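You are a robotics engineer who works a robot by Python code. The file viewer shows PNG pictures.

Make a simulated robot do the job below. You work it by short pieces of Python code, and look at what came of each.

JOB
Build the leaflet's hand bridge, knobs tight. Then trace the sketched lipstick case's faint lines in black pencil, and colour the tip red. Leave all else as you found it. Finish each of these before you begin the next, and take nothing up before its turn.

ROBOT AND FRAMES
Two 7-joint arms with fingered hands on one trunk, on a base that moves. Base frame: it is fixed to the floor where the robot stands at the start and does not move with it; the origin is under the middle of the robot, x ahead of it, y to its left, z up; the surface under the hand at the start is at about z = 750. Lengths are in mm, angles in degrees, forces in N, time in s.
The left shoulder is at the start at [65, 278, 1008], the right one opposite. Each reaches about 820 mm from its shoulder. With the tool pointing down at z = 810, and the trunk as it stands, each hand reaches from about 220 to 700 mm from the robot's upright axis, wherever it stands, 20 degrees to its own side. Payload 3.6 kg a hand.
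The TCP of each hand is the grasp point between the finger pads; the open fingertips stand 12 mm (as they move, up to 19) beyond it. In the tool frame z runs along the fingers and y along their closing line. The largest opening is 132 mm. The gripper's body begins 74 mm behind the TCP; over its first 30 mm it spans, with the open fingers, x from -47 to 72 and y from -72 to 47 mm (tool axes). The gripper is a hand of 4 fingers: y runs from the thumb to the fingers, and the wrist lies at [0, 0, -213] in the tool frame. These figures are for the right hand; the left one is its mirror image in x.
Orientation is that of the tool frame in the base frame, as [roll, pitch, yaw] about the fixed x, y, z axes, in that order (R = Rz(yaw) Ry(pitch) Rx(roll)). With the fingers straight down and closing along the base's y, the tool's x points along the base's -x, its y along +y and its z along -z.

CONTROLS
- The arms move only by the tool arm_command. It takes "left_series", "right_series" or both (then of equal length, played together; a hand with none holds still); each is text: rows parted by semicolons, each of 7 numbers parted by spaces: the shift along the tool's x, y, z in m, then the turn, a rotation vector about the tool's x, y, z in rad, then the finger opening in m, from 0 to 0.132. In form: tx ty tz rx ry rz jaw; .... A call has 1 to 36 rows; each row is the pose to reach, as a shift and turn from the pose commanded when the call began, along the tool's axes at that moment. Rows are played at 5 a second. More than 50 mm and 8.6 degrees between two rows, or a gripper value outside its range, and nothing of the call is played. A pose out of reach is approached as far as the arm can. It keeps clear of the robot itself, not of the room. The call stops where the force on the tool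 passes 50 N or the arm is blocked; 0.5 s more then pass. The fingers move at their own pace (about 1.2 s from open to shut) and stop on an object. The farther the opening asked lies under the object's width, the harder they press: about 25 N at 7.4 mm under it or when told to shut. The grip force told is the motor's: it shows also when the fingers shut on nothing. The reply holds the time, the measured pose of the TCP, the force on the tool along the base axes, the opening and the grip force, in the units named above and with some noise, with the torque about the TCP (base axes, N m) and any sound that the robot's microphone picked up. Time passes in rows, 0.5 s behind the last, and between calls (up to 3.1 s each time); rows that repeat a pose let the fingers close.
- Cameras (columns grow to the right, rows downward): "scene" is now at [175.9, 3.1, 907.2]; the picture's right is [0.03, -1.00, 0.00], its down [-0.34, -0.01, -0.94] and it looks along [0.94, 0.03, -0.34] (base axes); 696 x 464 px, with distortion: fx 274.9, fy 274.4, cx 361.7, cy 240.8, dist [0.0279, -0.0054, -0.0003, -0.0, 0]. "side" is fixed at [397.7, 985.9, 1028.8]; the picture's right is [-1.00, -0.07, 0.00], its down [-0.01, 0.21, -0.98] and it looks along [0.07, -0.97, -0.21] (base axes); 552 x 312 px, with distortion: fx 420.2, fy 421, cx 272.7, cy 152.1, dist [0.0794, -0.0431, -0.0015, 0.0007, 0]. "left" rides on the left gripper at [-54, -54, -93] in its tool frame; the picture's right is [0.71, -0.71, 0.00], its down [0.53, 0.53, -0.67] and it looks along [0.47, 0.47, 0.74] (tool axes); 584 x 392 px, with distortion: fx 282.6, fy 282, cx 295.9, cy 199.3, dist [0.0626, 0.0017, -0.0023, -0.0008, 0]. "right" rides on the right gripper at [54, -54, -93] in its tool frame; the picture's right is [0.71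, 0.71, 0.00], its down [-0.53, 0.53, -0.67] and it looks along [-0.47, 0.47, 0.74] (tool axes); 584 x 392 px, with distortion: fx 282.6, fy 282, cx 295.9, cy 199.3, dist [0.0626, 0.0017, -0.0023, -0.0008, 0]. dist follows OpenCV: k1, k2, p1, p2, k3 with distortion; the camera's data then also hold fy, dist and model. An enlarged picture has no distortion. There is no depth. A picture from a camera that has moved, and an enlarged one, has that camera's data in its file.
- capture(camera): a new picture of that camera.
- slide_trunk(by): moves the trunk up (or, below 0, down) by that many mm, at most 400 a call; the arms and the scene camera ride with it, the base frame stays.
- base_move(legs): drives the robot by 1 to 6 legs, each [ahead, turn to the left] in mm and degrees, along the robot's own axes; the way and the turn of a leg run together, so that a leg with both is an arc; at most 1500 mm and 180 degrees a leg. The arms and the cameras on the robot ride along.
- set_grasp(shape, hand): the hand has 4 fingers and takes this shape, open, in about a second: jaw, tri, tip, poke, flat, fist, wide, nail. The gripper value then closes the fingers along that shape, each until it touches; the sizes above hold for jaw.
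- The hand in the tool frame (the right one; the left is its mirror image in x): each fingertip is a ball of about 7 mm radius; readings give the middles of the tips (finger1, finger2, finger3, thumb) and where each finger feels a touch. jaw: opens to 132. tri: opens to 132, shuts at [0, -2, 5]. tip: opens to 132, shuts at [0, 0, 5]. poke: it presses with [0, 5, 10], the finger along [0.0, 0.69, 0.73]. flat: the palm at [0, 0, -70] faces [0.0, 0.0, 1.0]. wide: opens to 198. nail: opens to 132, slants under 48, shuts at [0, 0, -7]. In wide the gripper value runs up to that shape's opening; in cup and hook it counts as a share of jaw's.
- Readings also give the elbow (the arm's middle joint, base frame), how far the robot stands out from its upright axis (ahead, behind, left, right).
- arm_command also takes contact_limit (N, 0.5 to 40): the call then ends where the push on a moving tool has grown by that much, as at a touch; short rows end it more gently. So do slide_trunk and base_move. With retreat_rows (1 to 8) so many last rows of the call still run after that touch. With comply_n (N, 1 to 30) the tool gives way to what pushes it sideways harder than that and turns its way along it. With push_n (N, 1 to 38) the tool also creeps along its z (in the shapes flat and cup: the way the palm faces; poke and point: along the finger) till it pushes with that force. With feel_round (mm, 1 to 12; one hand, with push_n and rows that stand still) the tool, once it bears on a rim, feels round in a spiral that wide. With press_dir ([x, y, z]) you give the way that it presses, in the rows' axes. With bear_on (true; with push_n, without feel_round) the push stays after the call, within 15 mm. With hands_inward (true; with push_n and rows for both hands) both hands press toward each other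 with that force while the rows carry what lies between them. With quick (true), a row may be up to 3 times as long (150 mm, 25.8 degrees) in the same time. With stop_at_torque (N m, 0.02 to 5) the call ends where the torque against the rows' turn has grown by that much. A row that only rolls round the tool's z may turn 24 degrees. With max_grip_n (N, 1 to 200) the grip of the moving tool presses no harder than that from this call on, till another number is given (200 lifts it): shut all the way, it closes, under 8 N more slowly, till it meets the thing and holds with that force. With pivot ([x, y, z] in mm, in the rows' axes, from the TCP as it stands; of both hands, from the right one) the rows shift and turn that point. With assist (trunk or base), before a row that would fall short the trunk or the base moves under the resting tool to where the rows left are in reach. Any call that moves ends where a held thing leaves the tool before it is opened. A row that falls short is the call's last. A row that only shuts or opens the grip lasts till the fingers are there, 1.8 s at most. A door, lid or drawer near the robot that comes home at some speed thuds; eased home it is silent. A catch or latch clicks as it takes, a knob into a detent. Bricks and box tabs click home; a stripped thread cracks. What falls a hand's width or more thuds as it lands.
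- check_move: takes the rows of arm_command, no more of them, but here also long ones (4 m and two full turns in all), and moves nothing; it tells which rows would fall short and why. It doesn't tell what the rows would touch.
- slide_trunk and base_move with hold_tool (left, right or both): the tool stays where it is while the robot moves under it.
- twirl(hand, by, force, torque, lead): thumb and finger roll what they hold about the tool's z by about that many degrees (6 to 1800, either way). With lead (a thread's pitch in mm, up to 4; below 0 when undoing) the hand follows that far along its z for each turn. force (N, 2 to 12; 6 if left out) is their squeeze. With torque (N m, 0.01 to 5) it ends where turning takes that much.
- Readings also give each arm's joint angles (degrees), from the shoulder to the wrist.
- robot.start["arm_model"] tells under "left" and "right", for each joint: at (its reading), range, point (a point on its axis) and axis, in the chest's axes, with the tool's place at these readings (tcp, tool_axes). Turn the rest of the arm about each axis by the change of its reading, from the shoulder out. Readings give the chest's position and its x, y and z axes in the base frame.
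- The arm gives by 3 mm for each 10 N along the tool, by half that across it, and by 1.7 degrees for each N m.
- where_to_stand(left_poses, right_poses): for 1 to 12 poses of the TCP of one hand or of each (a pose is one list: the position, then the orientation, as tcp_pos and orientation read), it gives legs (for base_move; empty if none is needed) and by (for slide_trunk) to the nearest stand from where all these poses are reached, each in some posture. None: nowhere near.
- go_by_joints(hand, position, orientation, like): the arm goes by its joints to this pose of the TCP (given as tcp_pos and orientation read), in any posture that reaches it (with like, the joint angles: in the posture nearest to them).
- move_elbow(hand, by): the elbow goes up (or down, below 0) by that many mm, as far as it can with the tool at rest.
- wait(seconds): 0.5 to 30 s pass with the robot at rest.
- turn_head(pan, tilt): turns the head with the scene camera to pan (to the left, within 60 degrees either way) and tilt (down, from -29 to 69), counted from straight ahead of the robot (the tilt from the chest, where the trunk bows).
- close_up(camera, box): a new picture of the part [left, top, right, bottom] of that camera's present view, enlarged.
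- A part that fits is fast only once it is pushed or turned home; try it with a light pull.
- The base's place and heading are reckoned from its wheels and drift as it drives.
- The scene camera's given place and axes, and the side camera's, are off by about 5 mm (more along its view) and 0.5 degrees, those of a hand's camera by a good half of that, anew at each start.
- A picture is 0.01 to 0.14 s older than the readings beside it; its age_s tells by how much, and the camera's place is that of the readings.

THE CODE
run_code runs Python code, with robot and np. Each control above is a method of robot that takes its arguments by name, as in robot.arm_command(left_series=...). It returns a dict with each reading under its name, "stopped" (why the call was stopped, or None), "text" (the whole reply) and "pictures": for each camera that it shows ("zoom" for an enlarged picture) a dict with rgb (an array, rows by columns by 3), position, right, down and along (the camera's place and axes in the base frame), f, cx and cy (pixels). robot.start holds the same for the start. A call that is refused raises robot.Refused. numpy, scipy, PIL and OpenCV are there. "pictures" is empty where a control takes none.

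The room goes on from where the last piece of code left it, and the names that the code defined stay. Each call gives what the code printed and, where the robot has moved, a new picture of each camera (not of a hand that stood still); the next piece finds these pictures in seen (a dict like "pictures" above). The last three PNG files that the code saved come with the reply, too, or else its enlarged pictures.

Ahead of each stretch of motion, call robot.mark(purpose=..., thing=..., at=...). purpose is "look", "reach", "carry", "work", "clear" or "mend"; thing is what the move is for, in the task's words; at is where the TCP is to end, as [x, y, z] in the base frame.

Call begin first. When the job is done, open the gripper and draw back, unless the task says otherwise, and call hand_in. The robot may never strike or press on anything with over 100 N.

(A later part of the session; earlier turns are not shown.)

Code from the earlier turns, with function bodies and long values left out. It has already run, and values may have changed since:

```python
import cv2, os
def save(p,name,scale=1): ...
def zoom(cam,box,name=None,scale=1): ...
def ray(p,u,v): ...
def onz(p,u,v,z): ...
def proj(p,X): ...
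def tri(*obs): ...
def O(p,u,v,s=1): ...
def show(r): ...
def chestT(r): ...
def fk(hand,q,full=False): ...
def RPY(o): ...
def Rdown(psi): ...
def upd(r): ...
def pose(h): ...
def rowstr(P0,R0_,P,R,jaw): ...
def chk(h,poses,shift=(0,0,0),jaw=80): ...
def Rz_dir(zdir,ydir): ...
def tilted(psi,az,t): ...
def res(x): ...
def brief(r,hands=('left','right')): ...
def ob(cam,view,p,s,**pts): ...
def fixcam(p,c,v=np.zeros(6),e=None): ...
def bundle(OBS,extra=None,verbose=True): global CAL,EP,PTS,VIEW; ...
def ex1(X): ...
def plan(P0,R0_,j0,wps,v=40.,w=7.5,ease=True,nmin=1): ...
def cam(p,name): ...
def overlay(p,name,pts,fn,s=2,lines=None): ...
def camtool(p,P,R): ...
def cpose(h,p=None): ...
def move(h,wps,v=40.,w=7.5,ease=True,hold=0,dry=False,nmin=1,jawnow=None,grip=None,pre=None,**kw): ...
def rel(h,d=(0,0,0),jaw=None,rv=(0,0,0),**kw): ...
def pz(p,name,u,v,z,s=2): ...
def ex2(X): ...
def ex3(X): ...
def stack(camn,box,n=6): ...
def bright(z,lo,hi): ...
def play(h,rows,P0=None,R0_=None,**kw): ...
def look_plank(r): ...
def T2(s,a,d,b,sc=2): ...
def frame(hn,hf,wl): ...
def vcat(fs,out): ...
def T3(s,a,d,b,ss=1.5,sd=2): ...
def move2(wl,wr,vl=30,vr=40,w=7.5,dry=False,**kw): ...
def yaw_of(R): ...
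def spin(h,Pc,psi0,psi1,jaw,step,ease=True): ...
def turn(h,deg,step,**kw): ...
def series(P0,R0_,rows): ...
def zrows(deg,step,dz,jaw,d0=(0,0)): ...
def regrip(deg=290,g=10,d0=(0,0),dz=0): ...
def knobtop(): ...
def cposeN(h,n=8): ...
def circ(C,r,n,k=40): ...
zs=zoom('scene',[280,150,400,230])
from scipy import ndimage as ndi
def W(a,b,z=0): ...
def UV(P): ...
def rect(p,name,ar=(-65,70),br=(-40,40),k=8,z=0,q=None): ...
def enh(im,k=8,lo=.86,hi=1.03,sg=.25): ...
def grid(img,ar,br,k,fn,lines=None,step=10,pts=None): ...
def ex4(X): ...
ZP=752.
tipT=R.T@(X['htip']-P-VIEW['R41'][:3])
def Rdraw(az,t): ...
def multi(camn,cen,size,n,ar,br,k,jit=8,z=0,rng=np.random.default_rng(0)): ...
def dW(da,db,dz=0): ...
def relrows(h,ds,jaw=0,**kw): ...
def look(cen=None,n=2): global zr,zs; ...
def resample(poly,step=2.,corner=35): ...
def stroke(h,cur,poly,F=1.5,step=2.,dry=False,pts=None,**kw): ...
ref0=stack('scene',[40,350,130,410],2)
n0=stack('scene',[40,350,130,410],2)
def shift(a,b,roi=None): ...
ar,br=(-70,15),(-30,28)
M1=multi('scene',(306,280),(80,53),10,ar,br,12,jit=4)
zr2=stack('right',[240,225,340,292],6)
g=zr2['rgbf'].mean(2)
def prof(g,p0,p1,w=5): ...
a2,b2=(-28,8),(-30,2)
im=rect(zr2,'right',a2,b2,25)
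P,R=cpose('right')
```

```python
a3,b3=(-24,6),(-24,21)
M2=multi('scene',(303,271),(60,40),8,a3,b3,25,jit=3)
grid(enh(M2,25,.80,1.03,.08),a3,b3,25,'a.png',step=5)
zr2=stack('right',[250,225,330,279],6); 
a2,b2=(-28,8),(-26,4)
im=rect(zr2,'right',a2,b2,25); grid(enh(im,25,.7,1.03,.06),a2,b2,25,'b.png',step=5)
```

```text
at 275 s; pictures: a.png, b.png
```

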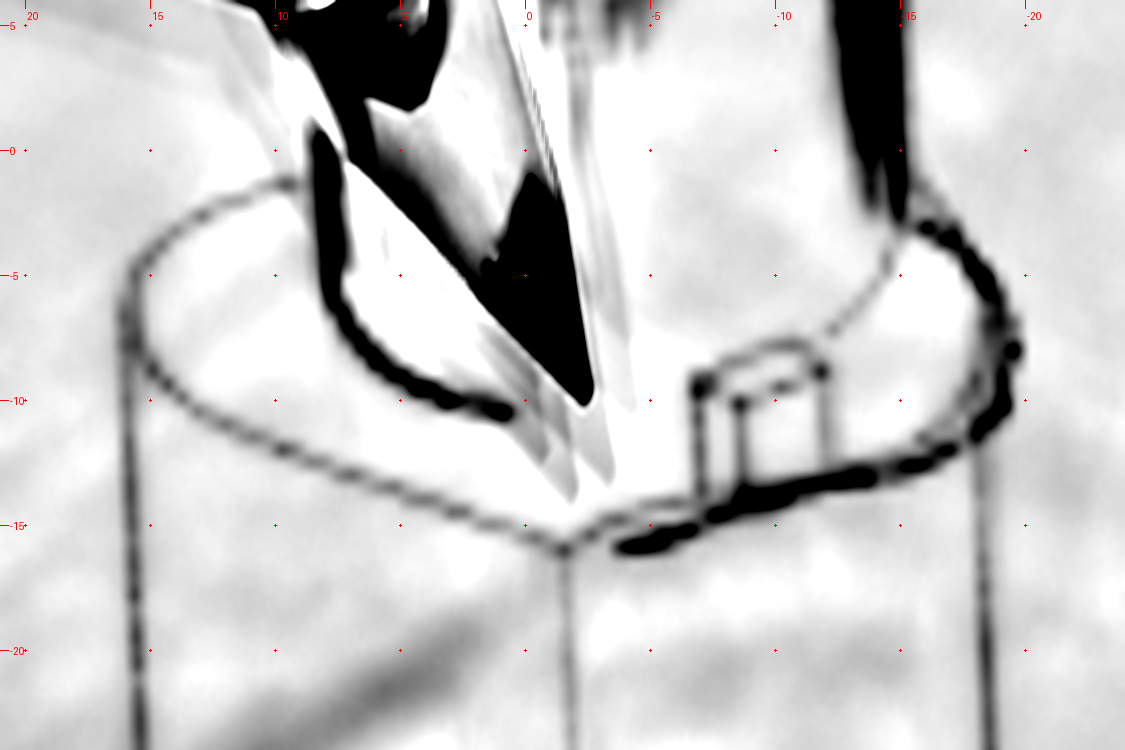

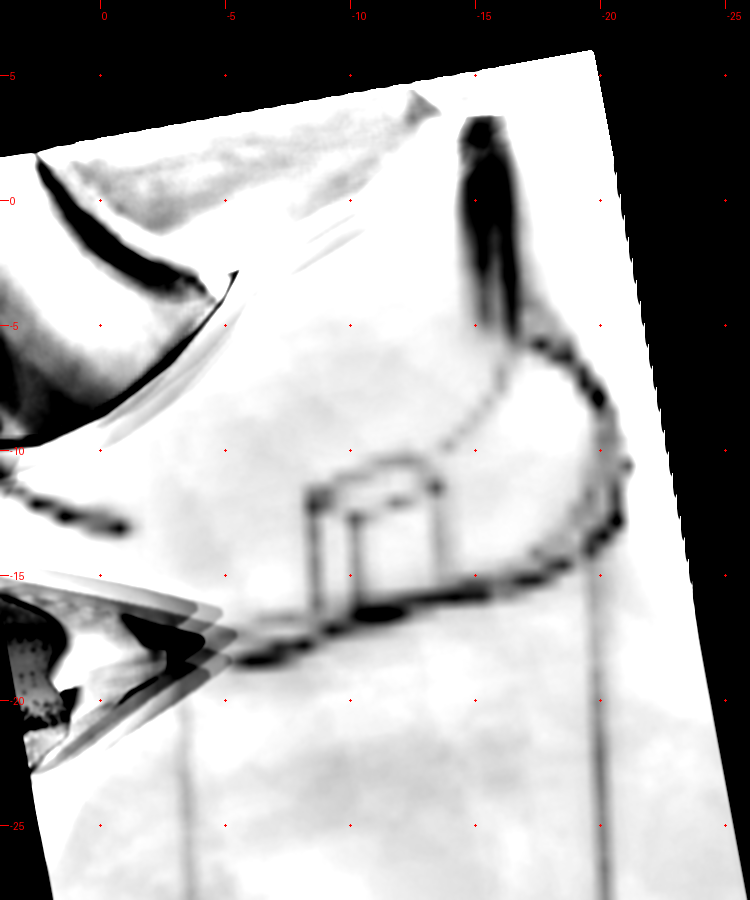

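```python
TM=(-16.0,-1.5); BL=(-56.6,14.5); BM=(-63.75,-2.5); BR=(-55.8,-19.25); TL=(-6.5,15.75); TR=(-8.0,-18.3)
rimL=[TM,(-14.8,1.8),(-13.5,5.4),(-11.9,9.8),(-10.6,12.8),(-8.9,14.8),(-7.2,15.7),(-5.4,15.6),(-3.9,14.6),(-2.7,13),(-1.8,11.2),(-1.3,9.0)]
rimR=[TM,(-14.8,-3.4),(-14.1,-5.8),(-13.7,-8.6),(-12.8,-13),(-11.6,-16.2),(-10.2,-17.6),(-8,-18.4),(-6,-18.4),(-3.6,-17.4),(-1.6,-15.6)]
notch=[(-14,-7),(-9.4,-7),(-8.3,-9),(-7.7,-10.8),(-8.8,-11.9),(-12.9,-12.1)]; notch2=[(-13.6,-8.7),(-10.1,-8.6),(-8.8,-11.9)]
arc=[(-7.7,-10.8),(-7.3,-12.2),(-5.6,-13.8),(-4,-14.8),(-2.8,-15)]
outl=[TL,(-30.8,15.3),BL,BM,BR,(-35,-18.8),TR]; mid=[TM,(-20,-1.75),(-62.5,-2.65),BM]
ALL=[rimL,rimR,notch,notch2,arc,outl,mid]
grid(enh(M2,25,.80,1.03,.08),a3,b3,25,'c.png',ALL,step=5)
r=relrows('right',[dW(0,0,0),dW(0,0,0)],max_grip_n=24)
look()
```

```text
t=275.8 stopped=None
right pos [502.5, -146.6, 791.0] ori [-144.6, -29.7, 25.5] F [0.3, 0.1, 0.3] M [0.01, 0.0, 0.0] w 7.9 gf 24.4
  cam pose [ 501.49 -147.42  789.35] [-144.55, -29.74, 25.54] | tips [[11.3, 0.7, 5.1], [-0.3, 10.0, 5.5], [-8.2, -0.5, 4.1], [-0.5, -7.9, 3.9]] {'right_touch': [[8.1, -1.5, 5.6], [-2.0, 9.9, 5.4], [-6.0, 2.2, 4.1], [1.8, -5.7, 4.5]]}
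at 276 s; pictures: scene, side, c.png, a.png, b.png
```

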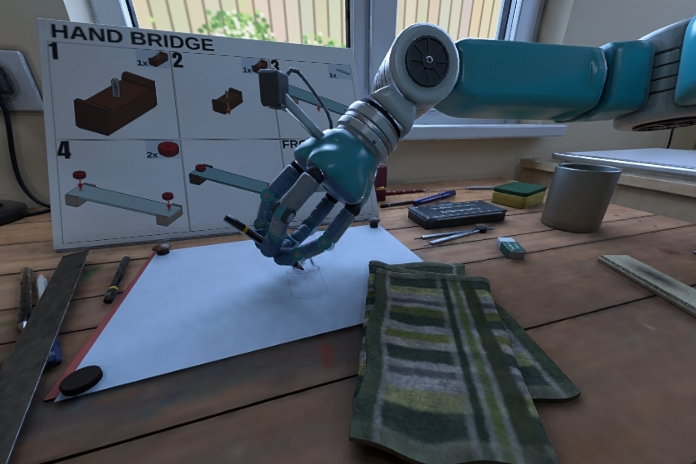

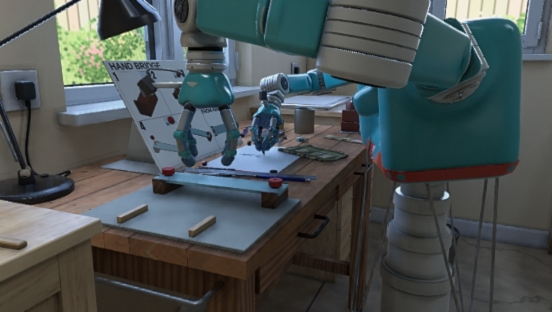

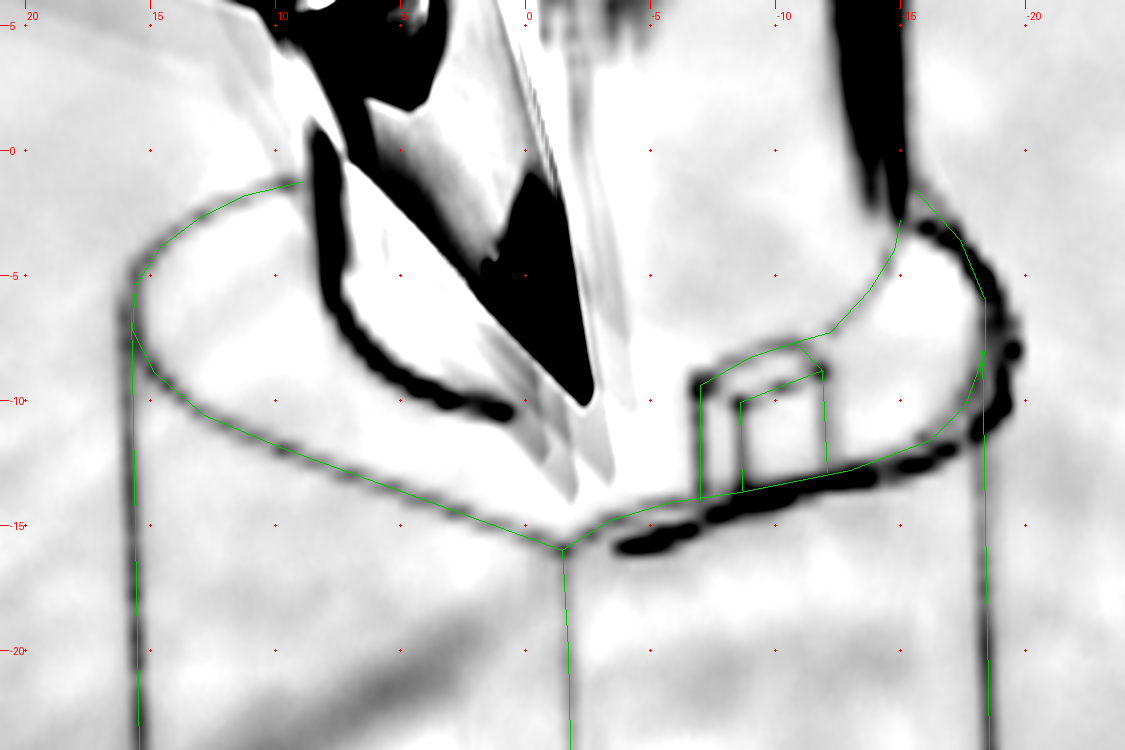

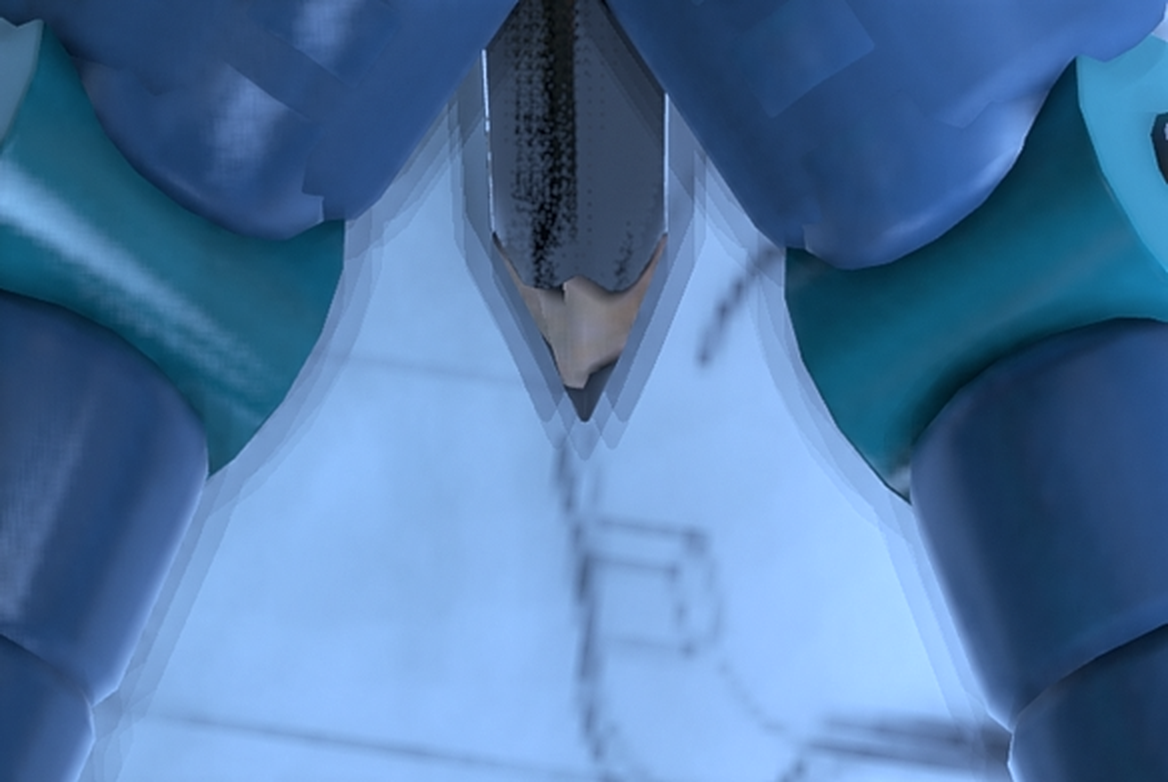

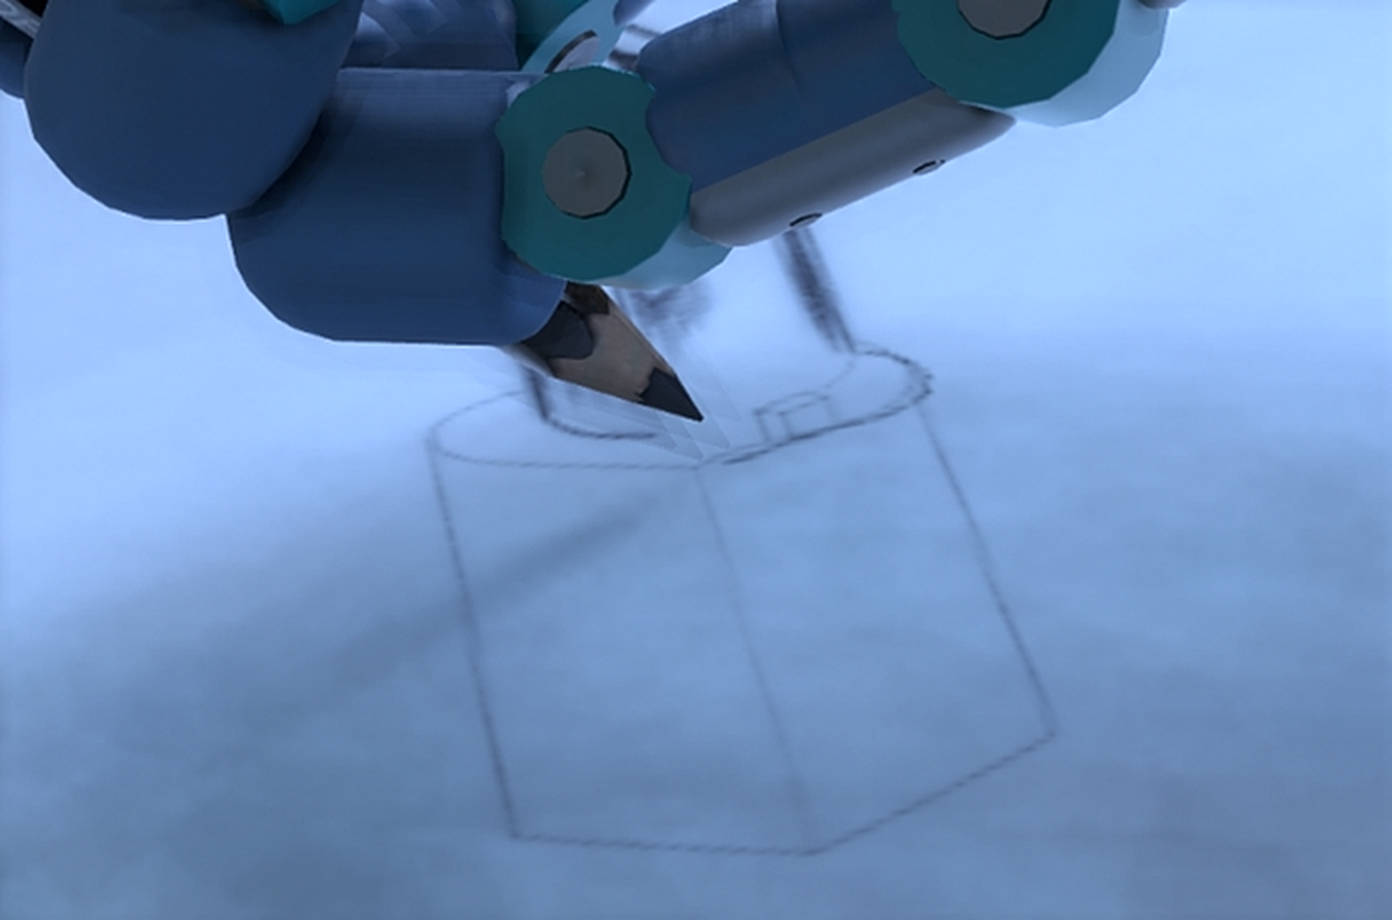

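```python
def apex(z,guess,dirv,thr,rad=45):
    g=z['rgbf'].mean(2); y,x=np.mgrid[:g.shape[0],:g.shape[1]]
    m=(np.hypot(x-guess[0],y-guess[1])<rad); bg=np.percentile(g[m],80); mm=ndi.binary_opening((g<thr*bg)&m,iterations=1)
    lab,n=ndi.label(mm); k=np.argmax(ndi.sum(mm,lab,range(1,n+1)))+1; ys,xs=np.nonzero(lab==k)
    s=xs*dirv[0]+ys*dirv[1]; t=s>s.max()-1.2
    return xs[t].mean()+dirv[0],ys[t].mean()+dirv[1]
def tipscene(show=True,dirv=(.72,.69)):
    P,R=cpose('right'); u=apex(zs,proj(cam(zs,'scene'),P+R@tipT)[0],dirv,.5); q=UV(onz(cam(zs,'scene'),*u,ZP))
    uh=apex(zr,(293,212),(0,1),.62,30); qh=UV(onz(cam(zr,'right'),*uh,ZP))
    print('scene tip px',np.round(np.array(u)*2+.5),'->',q.round(2),'| hand px',np.round(np.array(uh)*2+.5),qh.round(2)); return q,qh
q,qh=tipscene()
print('notch corner in hand',UV(pz(zr,'right',696,538,ZP)))
off=np.array([-9.4,-7])-UV(pz(zr,'right',696,538,ZP)); cur=qh+off+[0,.25]; h=(q[0]-cur[0])/1.72; print(cur,h)
d=np.array([-16.2,-0.7])-cur; print(d)
assert np.abs(d).max()<4 and 2<h<5.5
r=relrows('right',[dW(*d*.7,-h*.4),dW(*d,-h+.9)]+[dW(*d,-h-k) for k in np.arange(-.4,3.1,.45)],contact_limit=1.2)
look(); q,qh=tipscene()
```

```text
scene tip px [701. 420.] -> [-9.4  -2.92] | hand px [584. 421.] [-17.71  -4.41]
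notch corner in hand [-11.96  -8.52]
[-15.15  -2.64] 3.3400664597120953
[-1.05  1.94]
t=278.2 stopped=stopped in row 10 (right hand): the force on the tool changed by as much as was asked; the commanded pose now lies on the row's line, as far along as the tool got
right pos [502.6, -144.5, 786.4] ori [-144.6, -29.8, 25.5] F [-0.9, 0.2, 0.9] M [-0.05, 0.03, 0.02] w 7.9 gf 24.4
  cam pose [ 501.35 -144.49  786.54] [-144.6, -29.75, 25.59] | tips [[11.3, 0.7, 5.1], [-0.3, 10.0, 5.5], [-8.2, -0.5, 4.1], [-0.5, -7.9, 3.9]] {'right_touch': [[7.8, -2.5, 4.2], [-1.9, 9.2, 5.1], [-6.3, 2.1, 4.0], [1.9, -6.1, 4.1]]}
scene tip px [716. 424.] -> [-16.    -0.94] | hand px [583. 451.] [-18.58  -2.7 ]
at 278 s; pictures: scene, right, side, a.png, b.png
```

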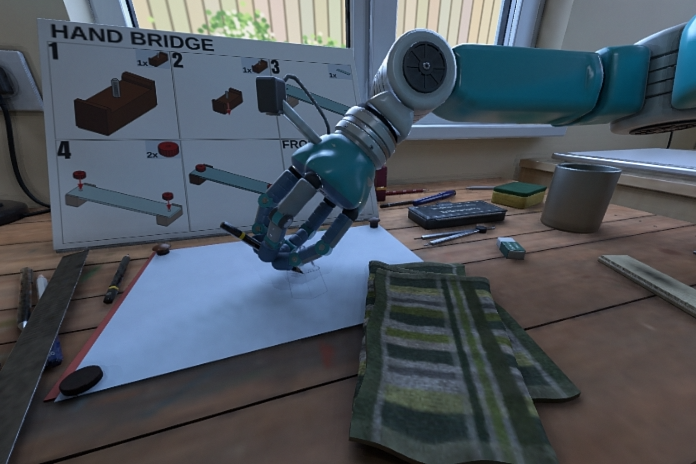

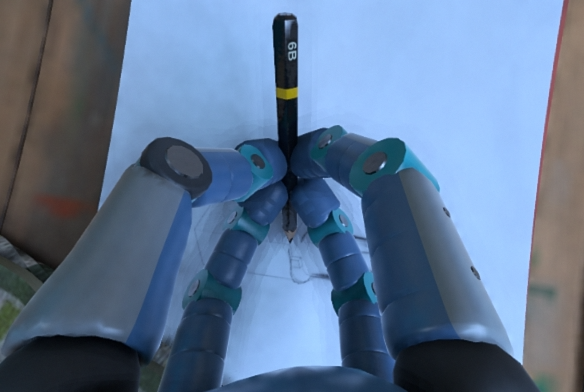

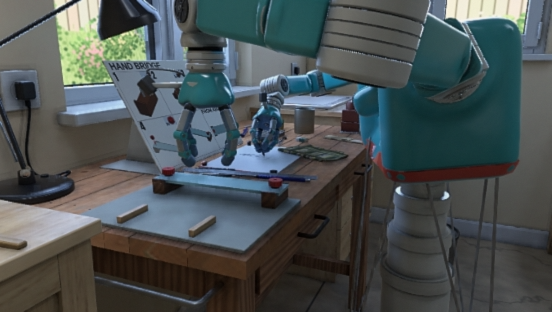

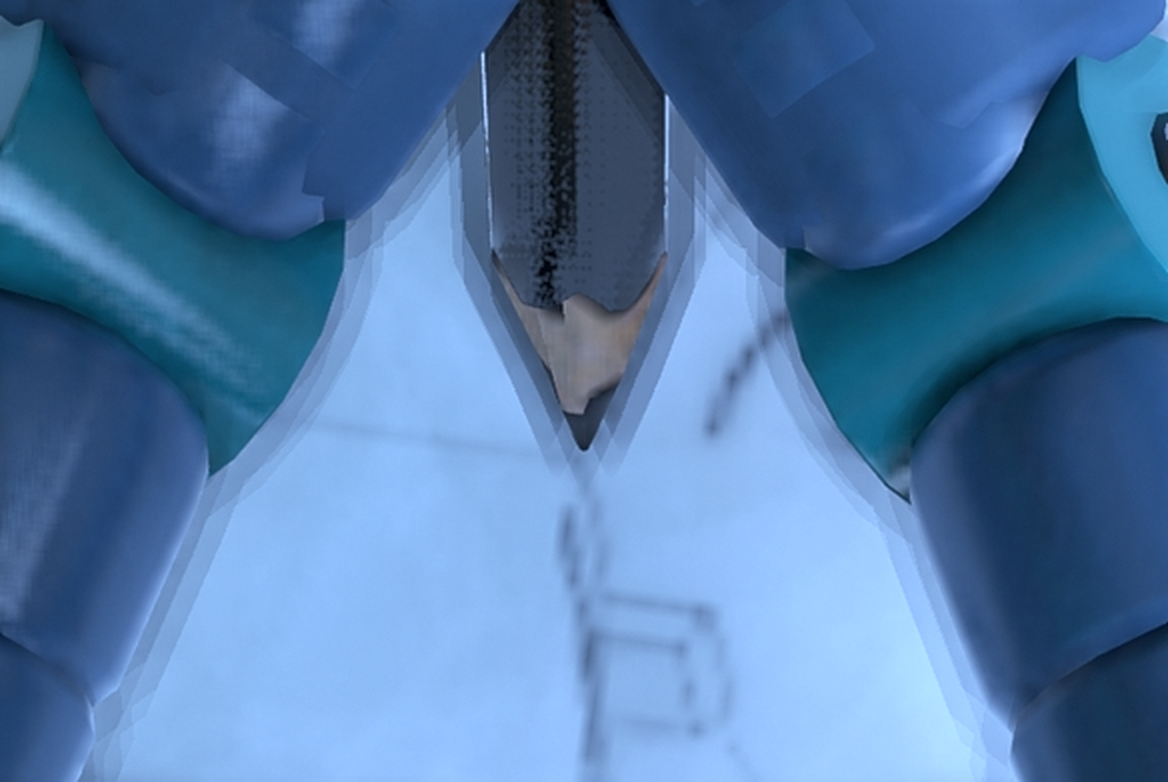

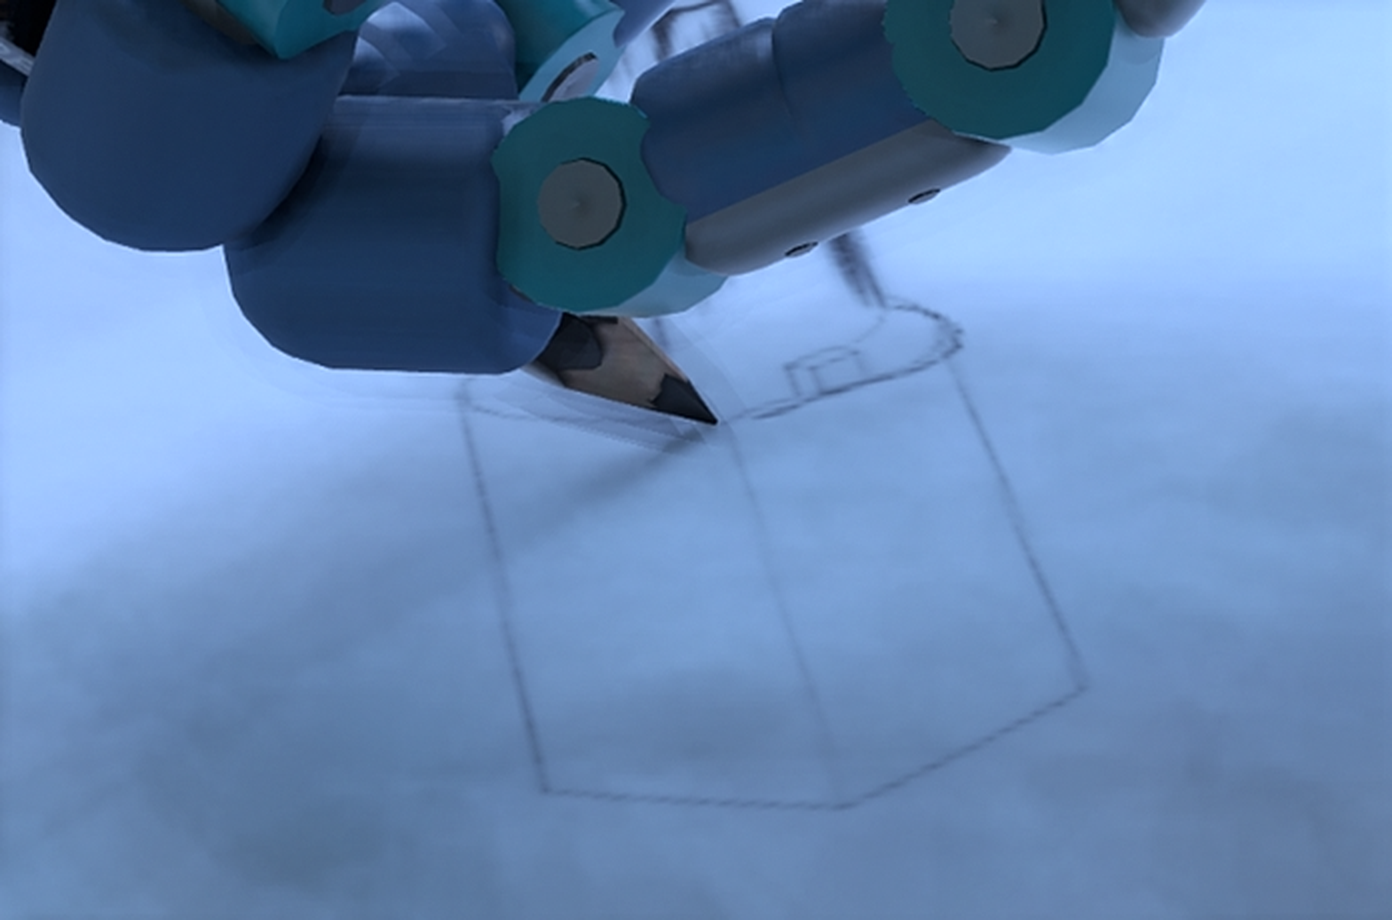

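```python
r=stroke('right',(-16.0,-1.55),[(-38,-2.12)],2.0,2.2)
look(); q,qh=tipscene()
def maplook(fn='c.png',n=3,lines=None,ar=(-70,15),br=(-30,28),k=12,cen=(306,280),size=(80,53),lo=.70):
    global Mx
    Mx=multi('scene',cen,size,n,ar,br,k,jit=2); grid(enh(Mx,k,lo,1.03,.08),ar,br,k,fn,lines)
maplook()
```

```text
12 rows
t=281.1 stopped=None
right pos [482.3, -137.4, 785.2] ori [-144.6, -29.8, 25.6] F [1.1, 0.9, 1.9] M [-0.09, -0.03, 0.03] w 8.2 gf 24.3
  cam pose [ 482.14 -137.03  785.23] [-144.67, -29.72, 25.66] | tips [[11.3, 0.7, 5.1], [-0.3, 10.0, 5.5], [-8.2, -0.5, 4.1], [-0.5, -7.9, 3.9]] {'right_touch': [[8.1, -1.8, 4.8], [-1.8, 9.5, 4.0], [-6.9, 2.1, 3.3], [1.6, -6.1, 3.9]]}
scene tip px [728. 406.] -> [-36.59  -2.06] | hand px [594. 473.] [-38.49  -2.89]
at 281 s; pictures: scene, right, side, a.png, b.png, c.png
```

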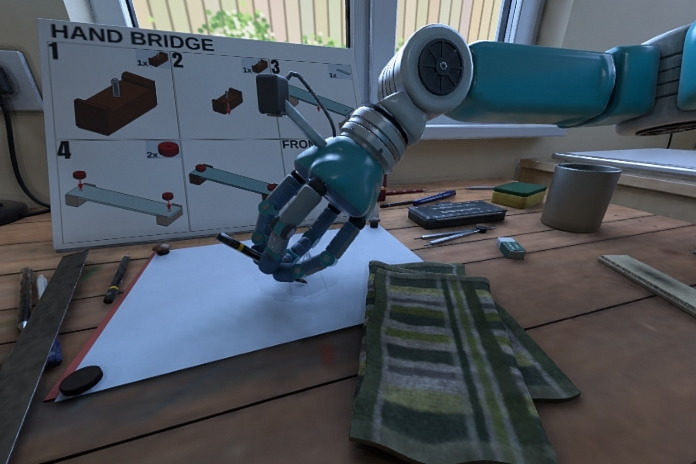

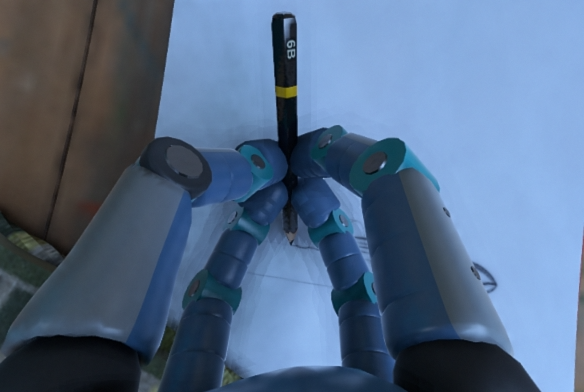

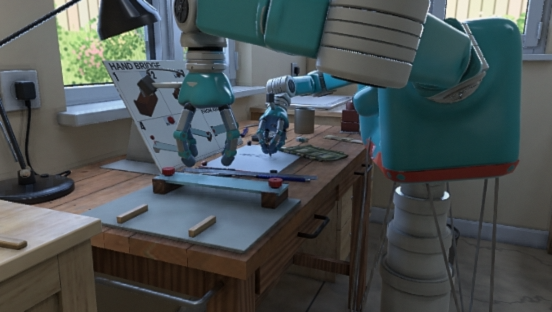

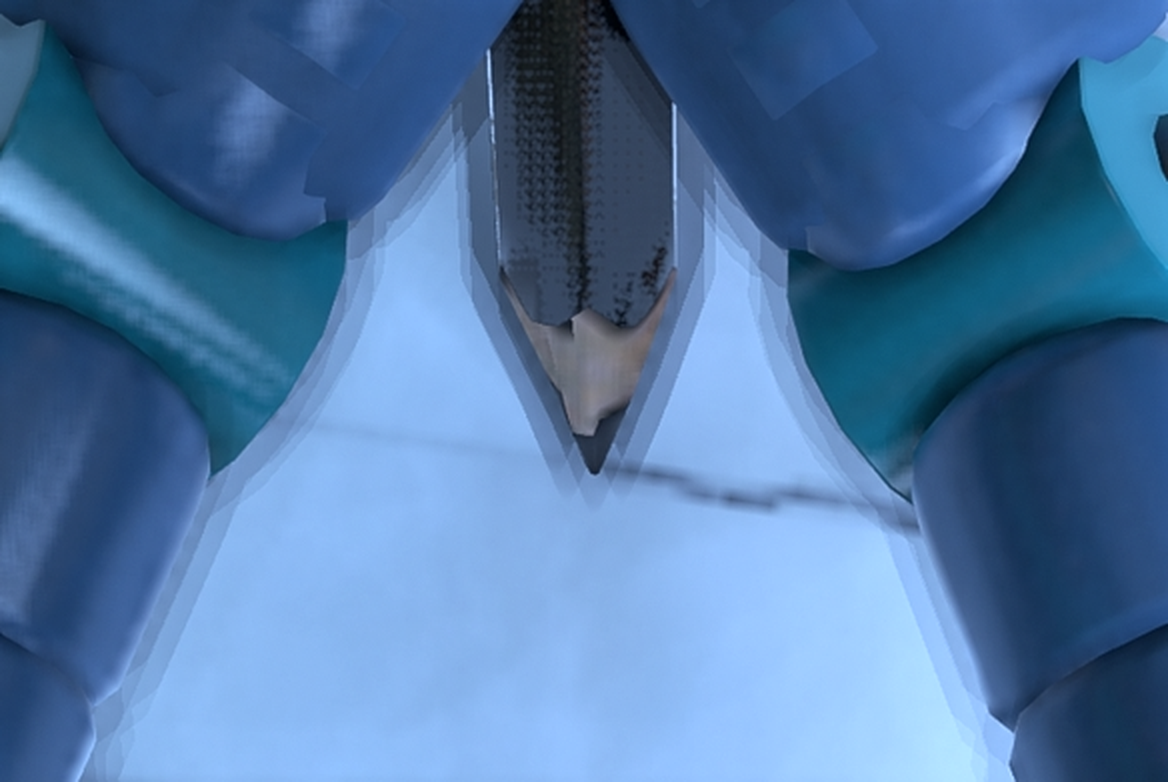

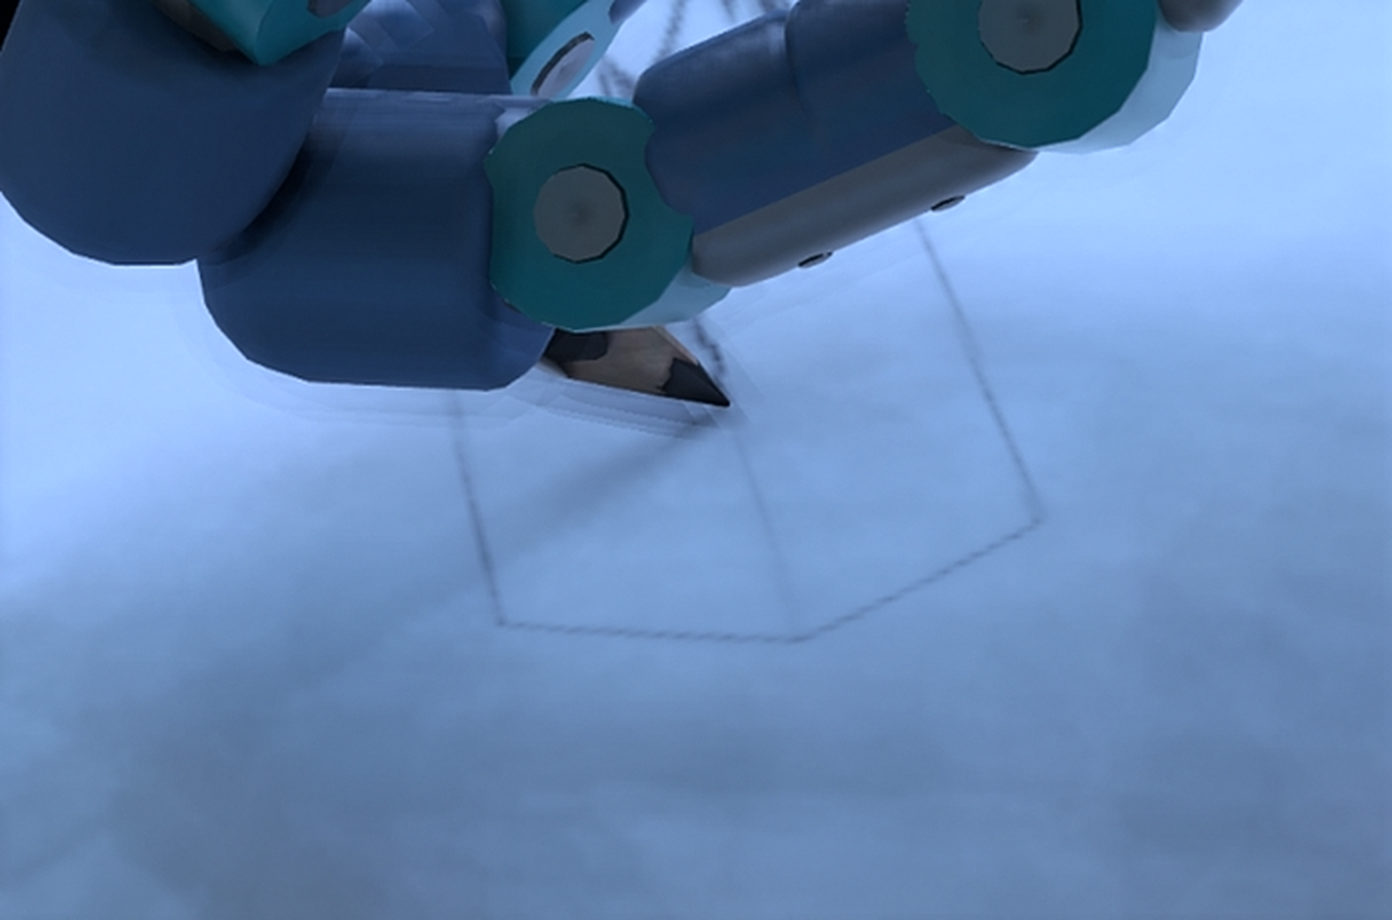

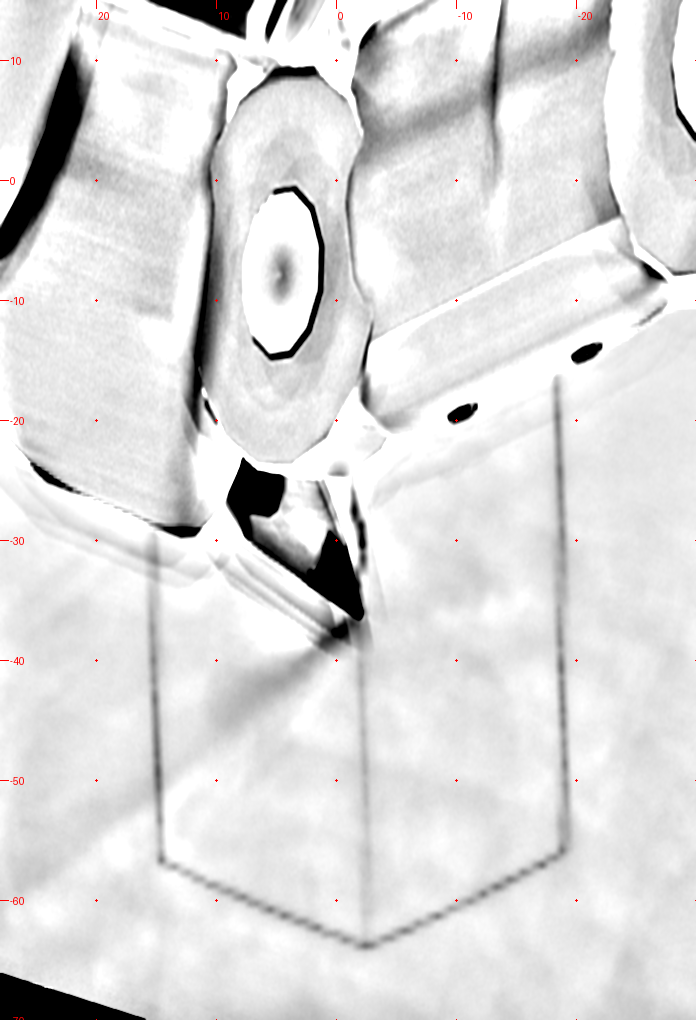

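```python
z=stack('right',[270,225,340,272],5); g=z['rgbf'].mean(2)
a2,b2=(-42,-18),(-10,4)
im=rect(z,'right',a2,b2,20).mean(2)
for a in range(-35,-22,2):
    row=im[int((a2[1]-a-1)*20):int((a2[1]-a+1)*20)].mean(0); seg=row[int((b2[1]+1.2)*20):int((b2[1]+5)*20)]; bg=np.linspace(seg[:8].mean(),seg[-8:].mean(),len(seg))
    print(a,round((seg/bg).min(),2),round((1-seg/bg).sum()/20,3))
z2=stack('right',[450,250,520,297],3)
save(np.vstack([bright(z,0,230),bright(z2,0,230)]),'a.png',1.5)
```

```text
-35 0.68 0.291
-33 0.62 0.307
-31 0.71 0.308
-29 0.69 0.196
-27 0.82 0.038
-25 0.87 -0.143
-23 0.86 0.281
at 281 s; pictures: a.png
```

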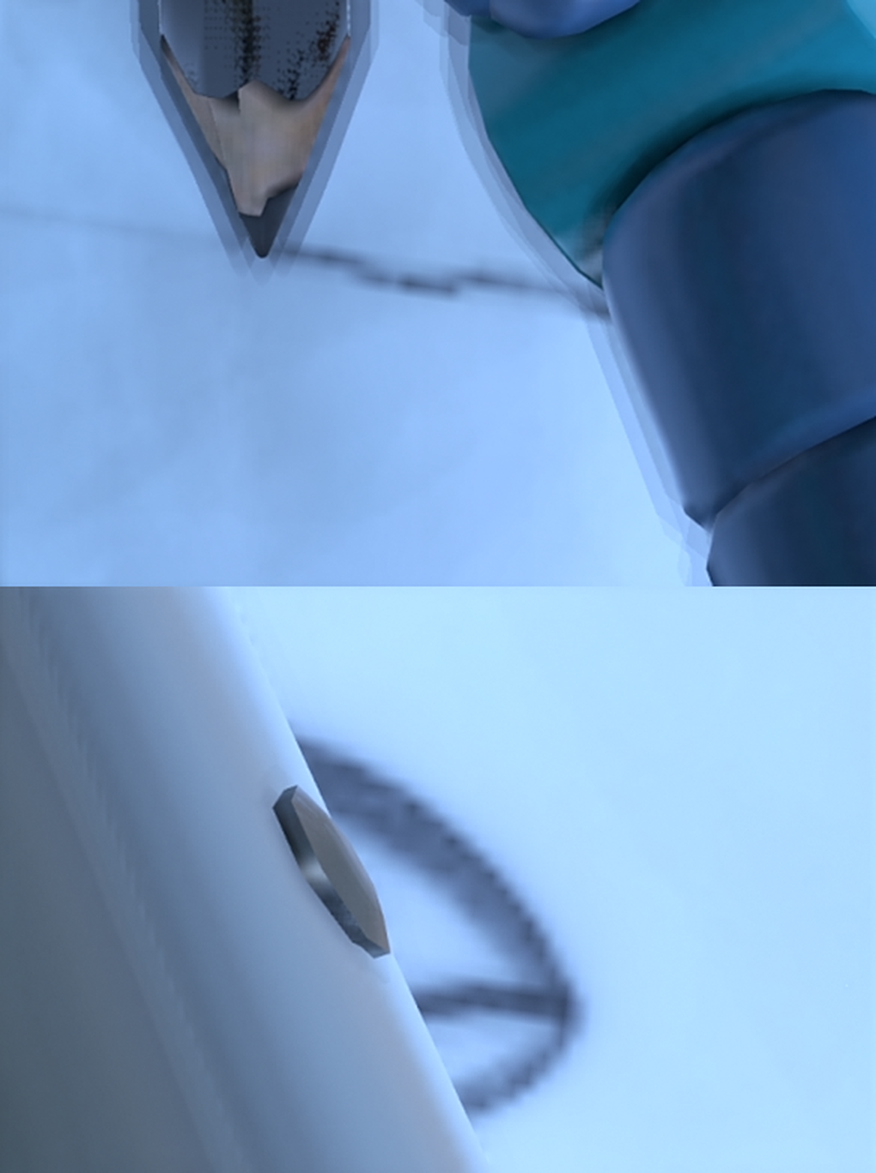

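```python
LAG=1.2
def lagpath(poly,step=2.2,L=None,corner=35):
    L=LAG if L is None else L
    poly=np.array(poly,float); idx=[0]
    for i in range(1,len(poly)-1):
        u=poly[i]-poly[i-1];v=poly[i+1]-poly[i]
        if np.degrees(np.arccos(np.clip(u@v/np.linalg.norm(u)/np.linalg.norm(v),-1,1)))>corner: idx.append(i)
    idx.append(len(poly)-1); out=[]
    for i0,i1 in zip(idx[:-1],idx[1:]):
        q=poly[i0:i1+1]; S=np.concatenate([[0],np.cumsum(np.linalg.norm(np.diff(q,axis=0),axis=1))])
        f=lambda s:np.array([np.interp(s,S,q[:,0]),np.interp(s,S,q[:,1])])
        def tg(s): t=f(min(s+1,S[-1]))-f(max(s-1,0)); return t/np.linalg.norm(t)
        n=max(2,int(np.ceil(S[-1]/step+1.5))); st=np.ones(n); st[0]=.15; st[-1]=.35
        for s_ in np.cumsum(st)/st.sum()*S[-1]: out.append(f(s_)+L*tg(s_))
    return np.array(out),tg(S[-1])
DR={'t':np.array([-1.,-.03])}
def trace(tip,poly,F=2.0,step=2.2,t0=None,L=None,extra=None):
    L=LAG if L is None else L
    t0=DR['t'] if t0 is None else np.array(t0,float)
    pts,t1=lagpath([tip]+list(poly),step,L); assert len(pts)<=36,len(pts)
    r=stroke('right',np.array(tip)+L*t0,None,F,pts=pts); DR['t']=t1; return r
r=trace((-36.7,-2.1),[(-62.5,-2.65),BM,BL][1:])
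look(); q,qh=tipscene()
maplook()
```

```text
24 rows
t=286.4 stopped=None
right pos [470.5, -114.0, 784.0] ori [-144.5, -29.8, 25.5] F [0.4, -0.9, 1.9] M [-0.07, 0.01, -0.01] w 7.6 gf 23.8
  cam pose [ 469.29 -114.38  784.11] [-144.7, -29.62, 25.64] | tips [[11.3, 0.7, 5.1], [-0.3, 10.0, 5.5], [-8.2, -0.5, 4.1], [-0.5, -7.9, 3.9]] {'right_touch': [[7.9, -2.2, 5.1], [-1.8, 9.2, 4.3], [-6.1, 1.6, 4.6], [2.5, -6.0, 3.9]]}
scene tip px [708. 393.] -> [-57.56  16.67] | hand px [582. 483.] [-58.68  13.68]
at 286 s; pictures: scene, right, side, a.png, b.png, c.png
```

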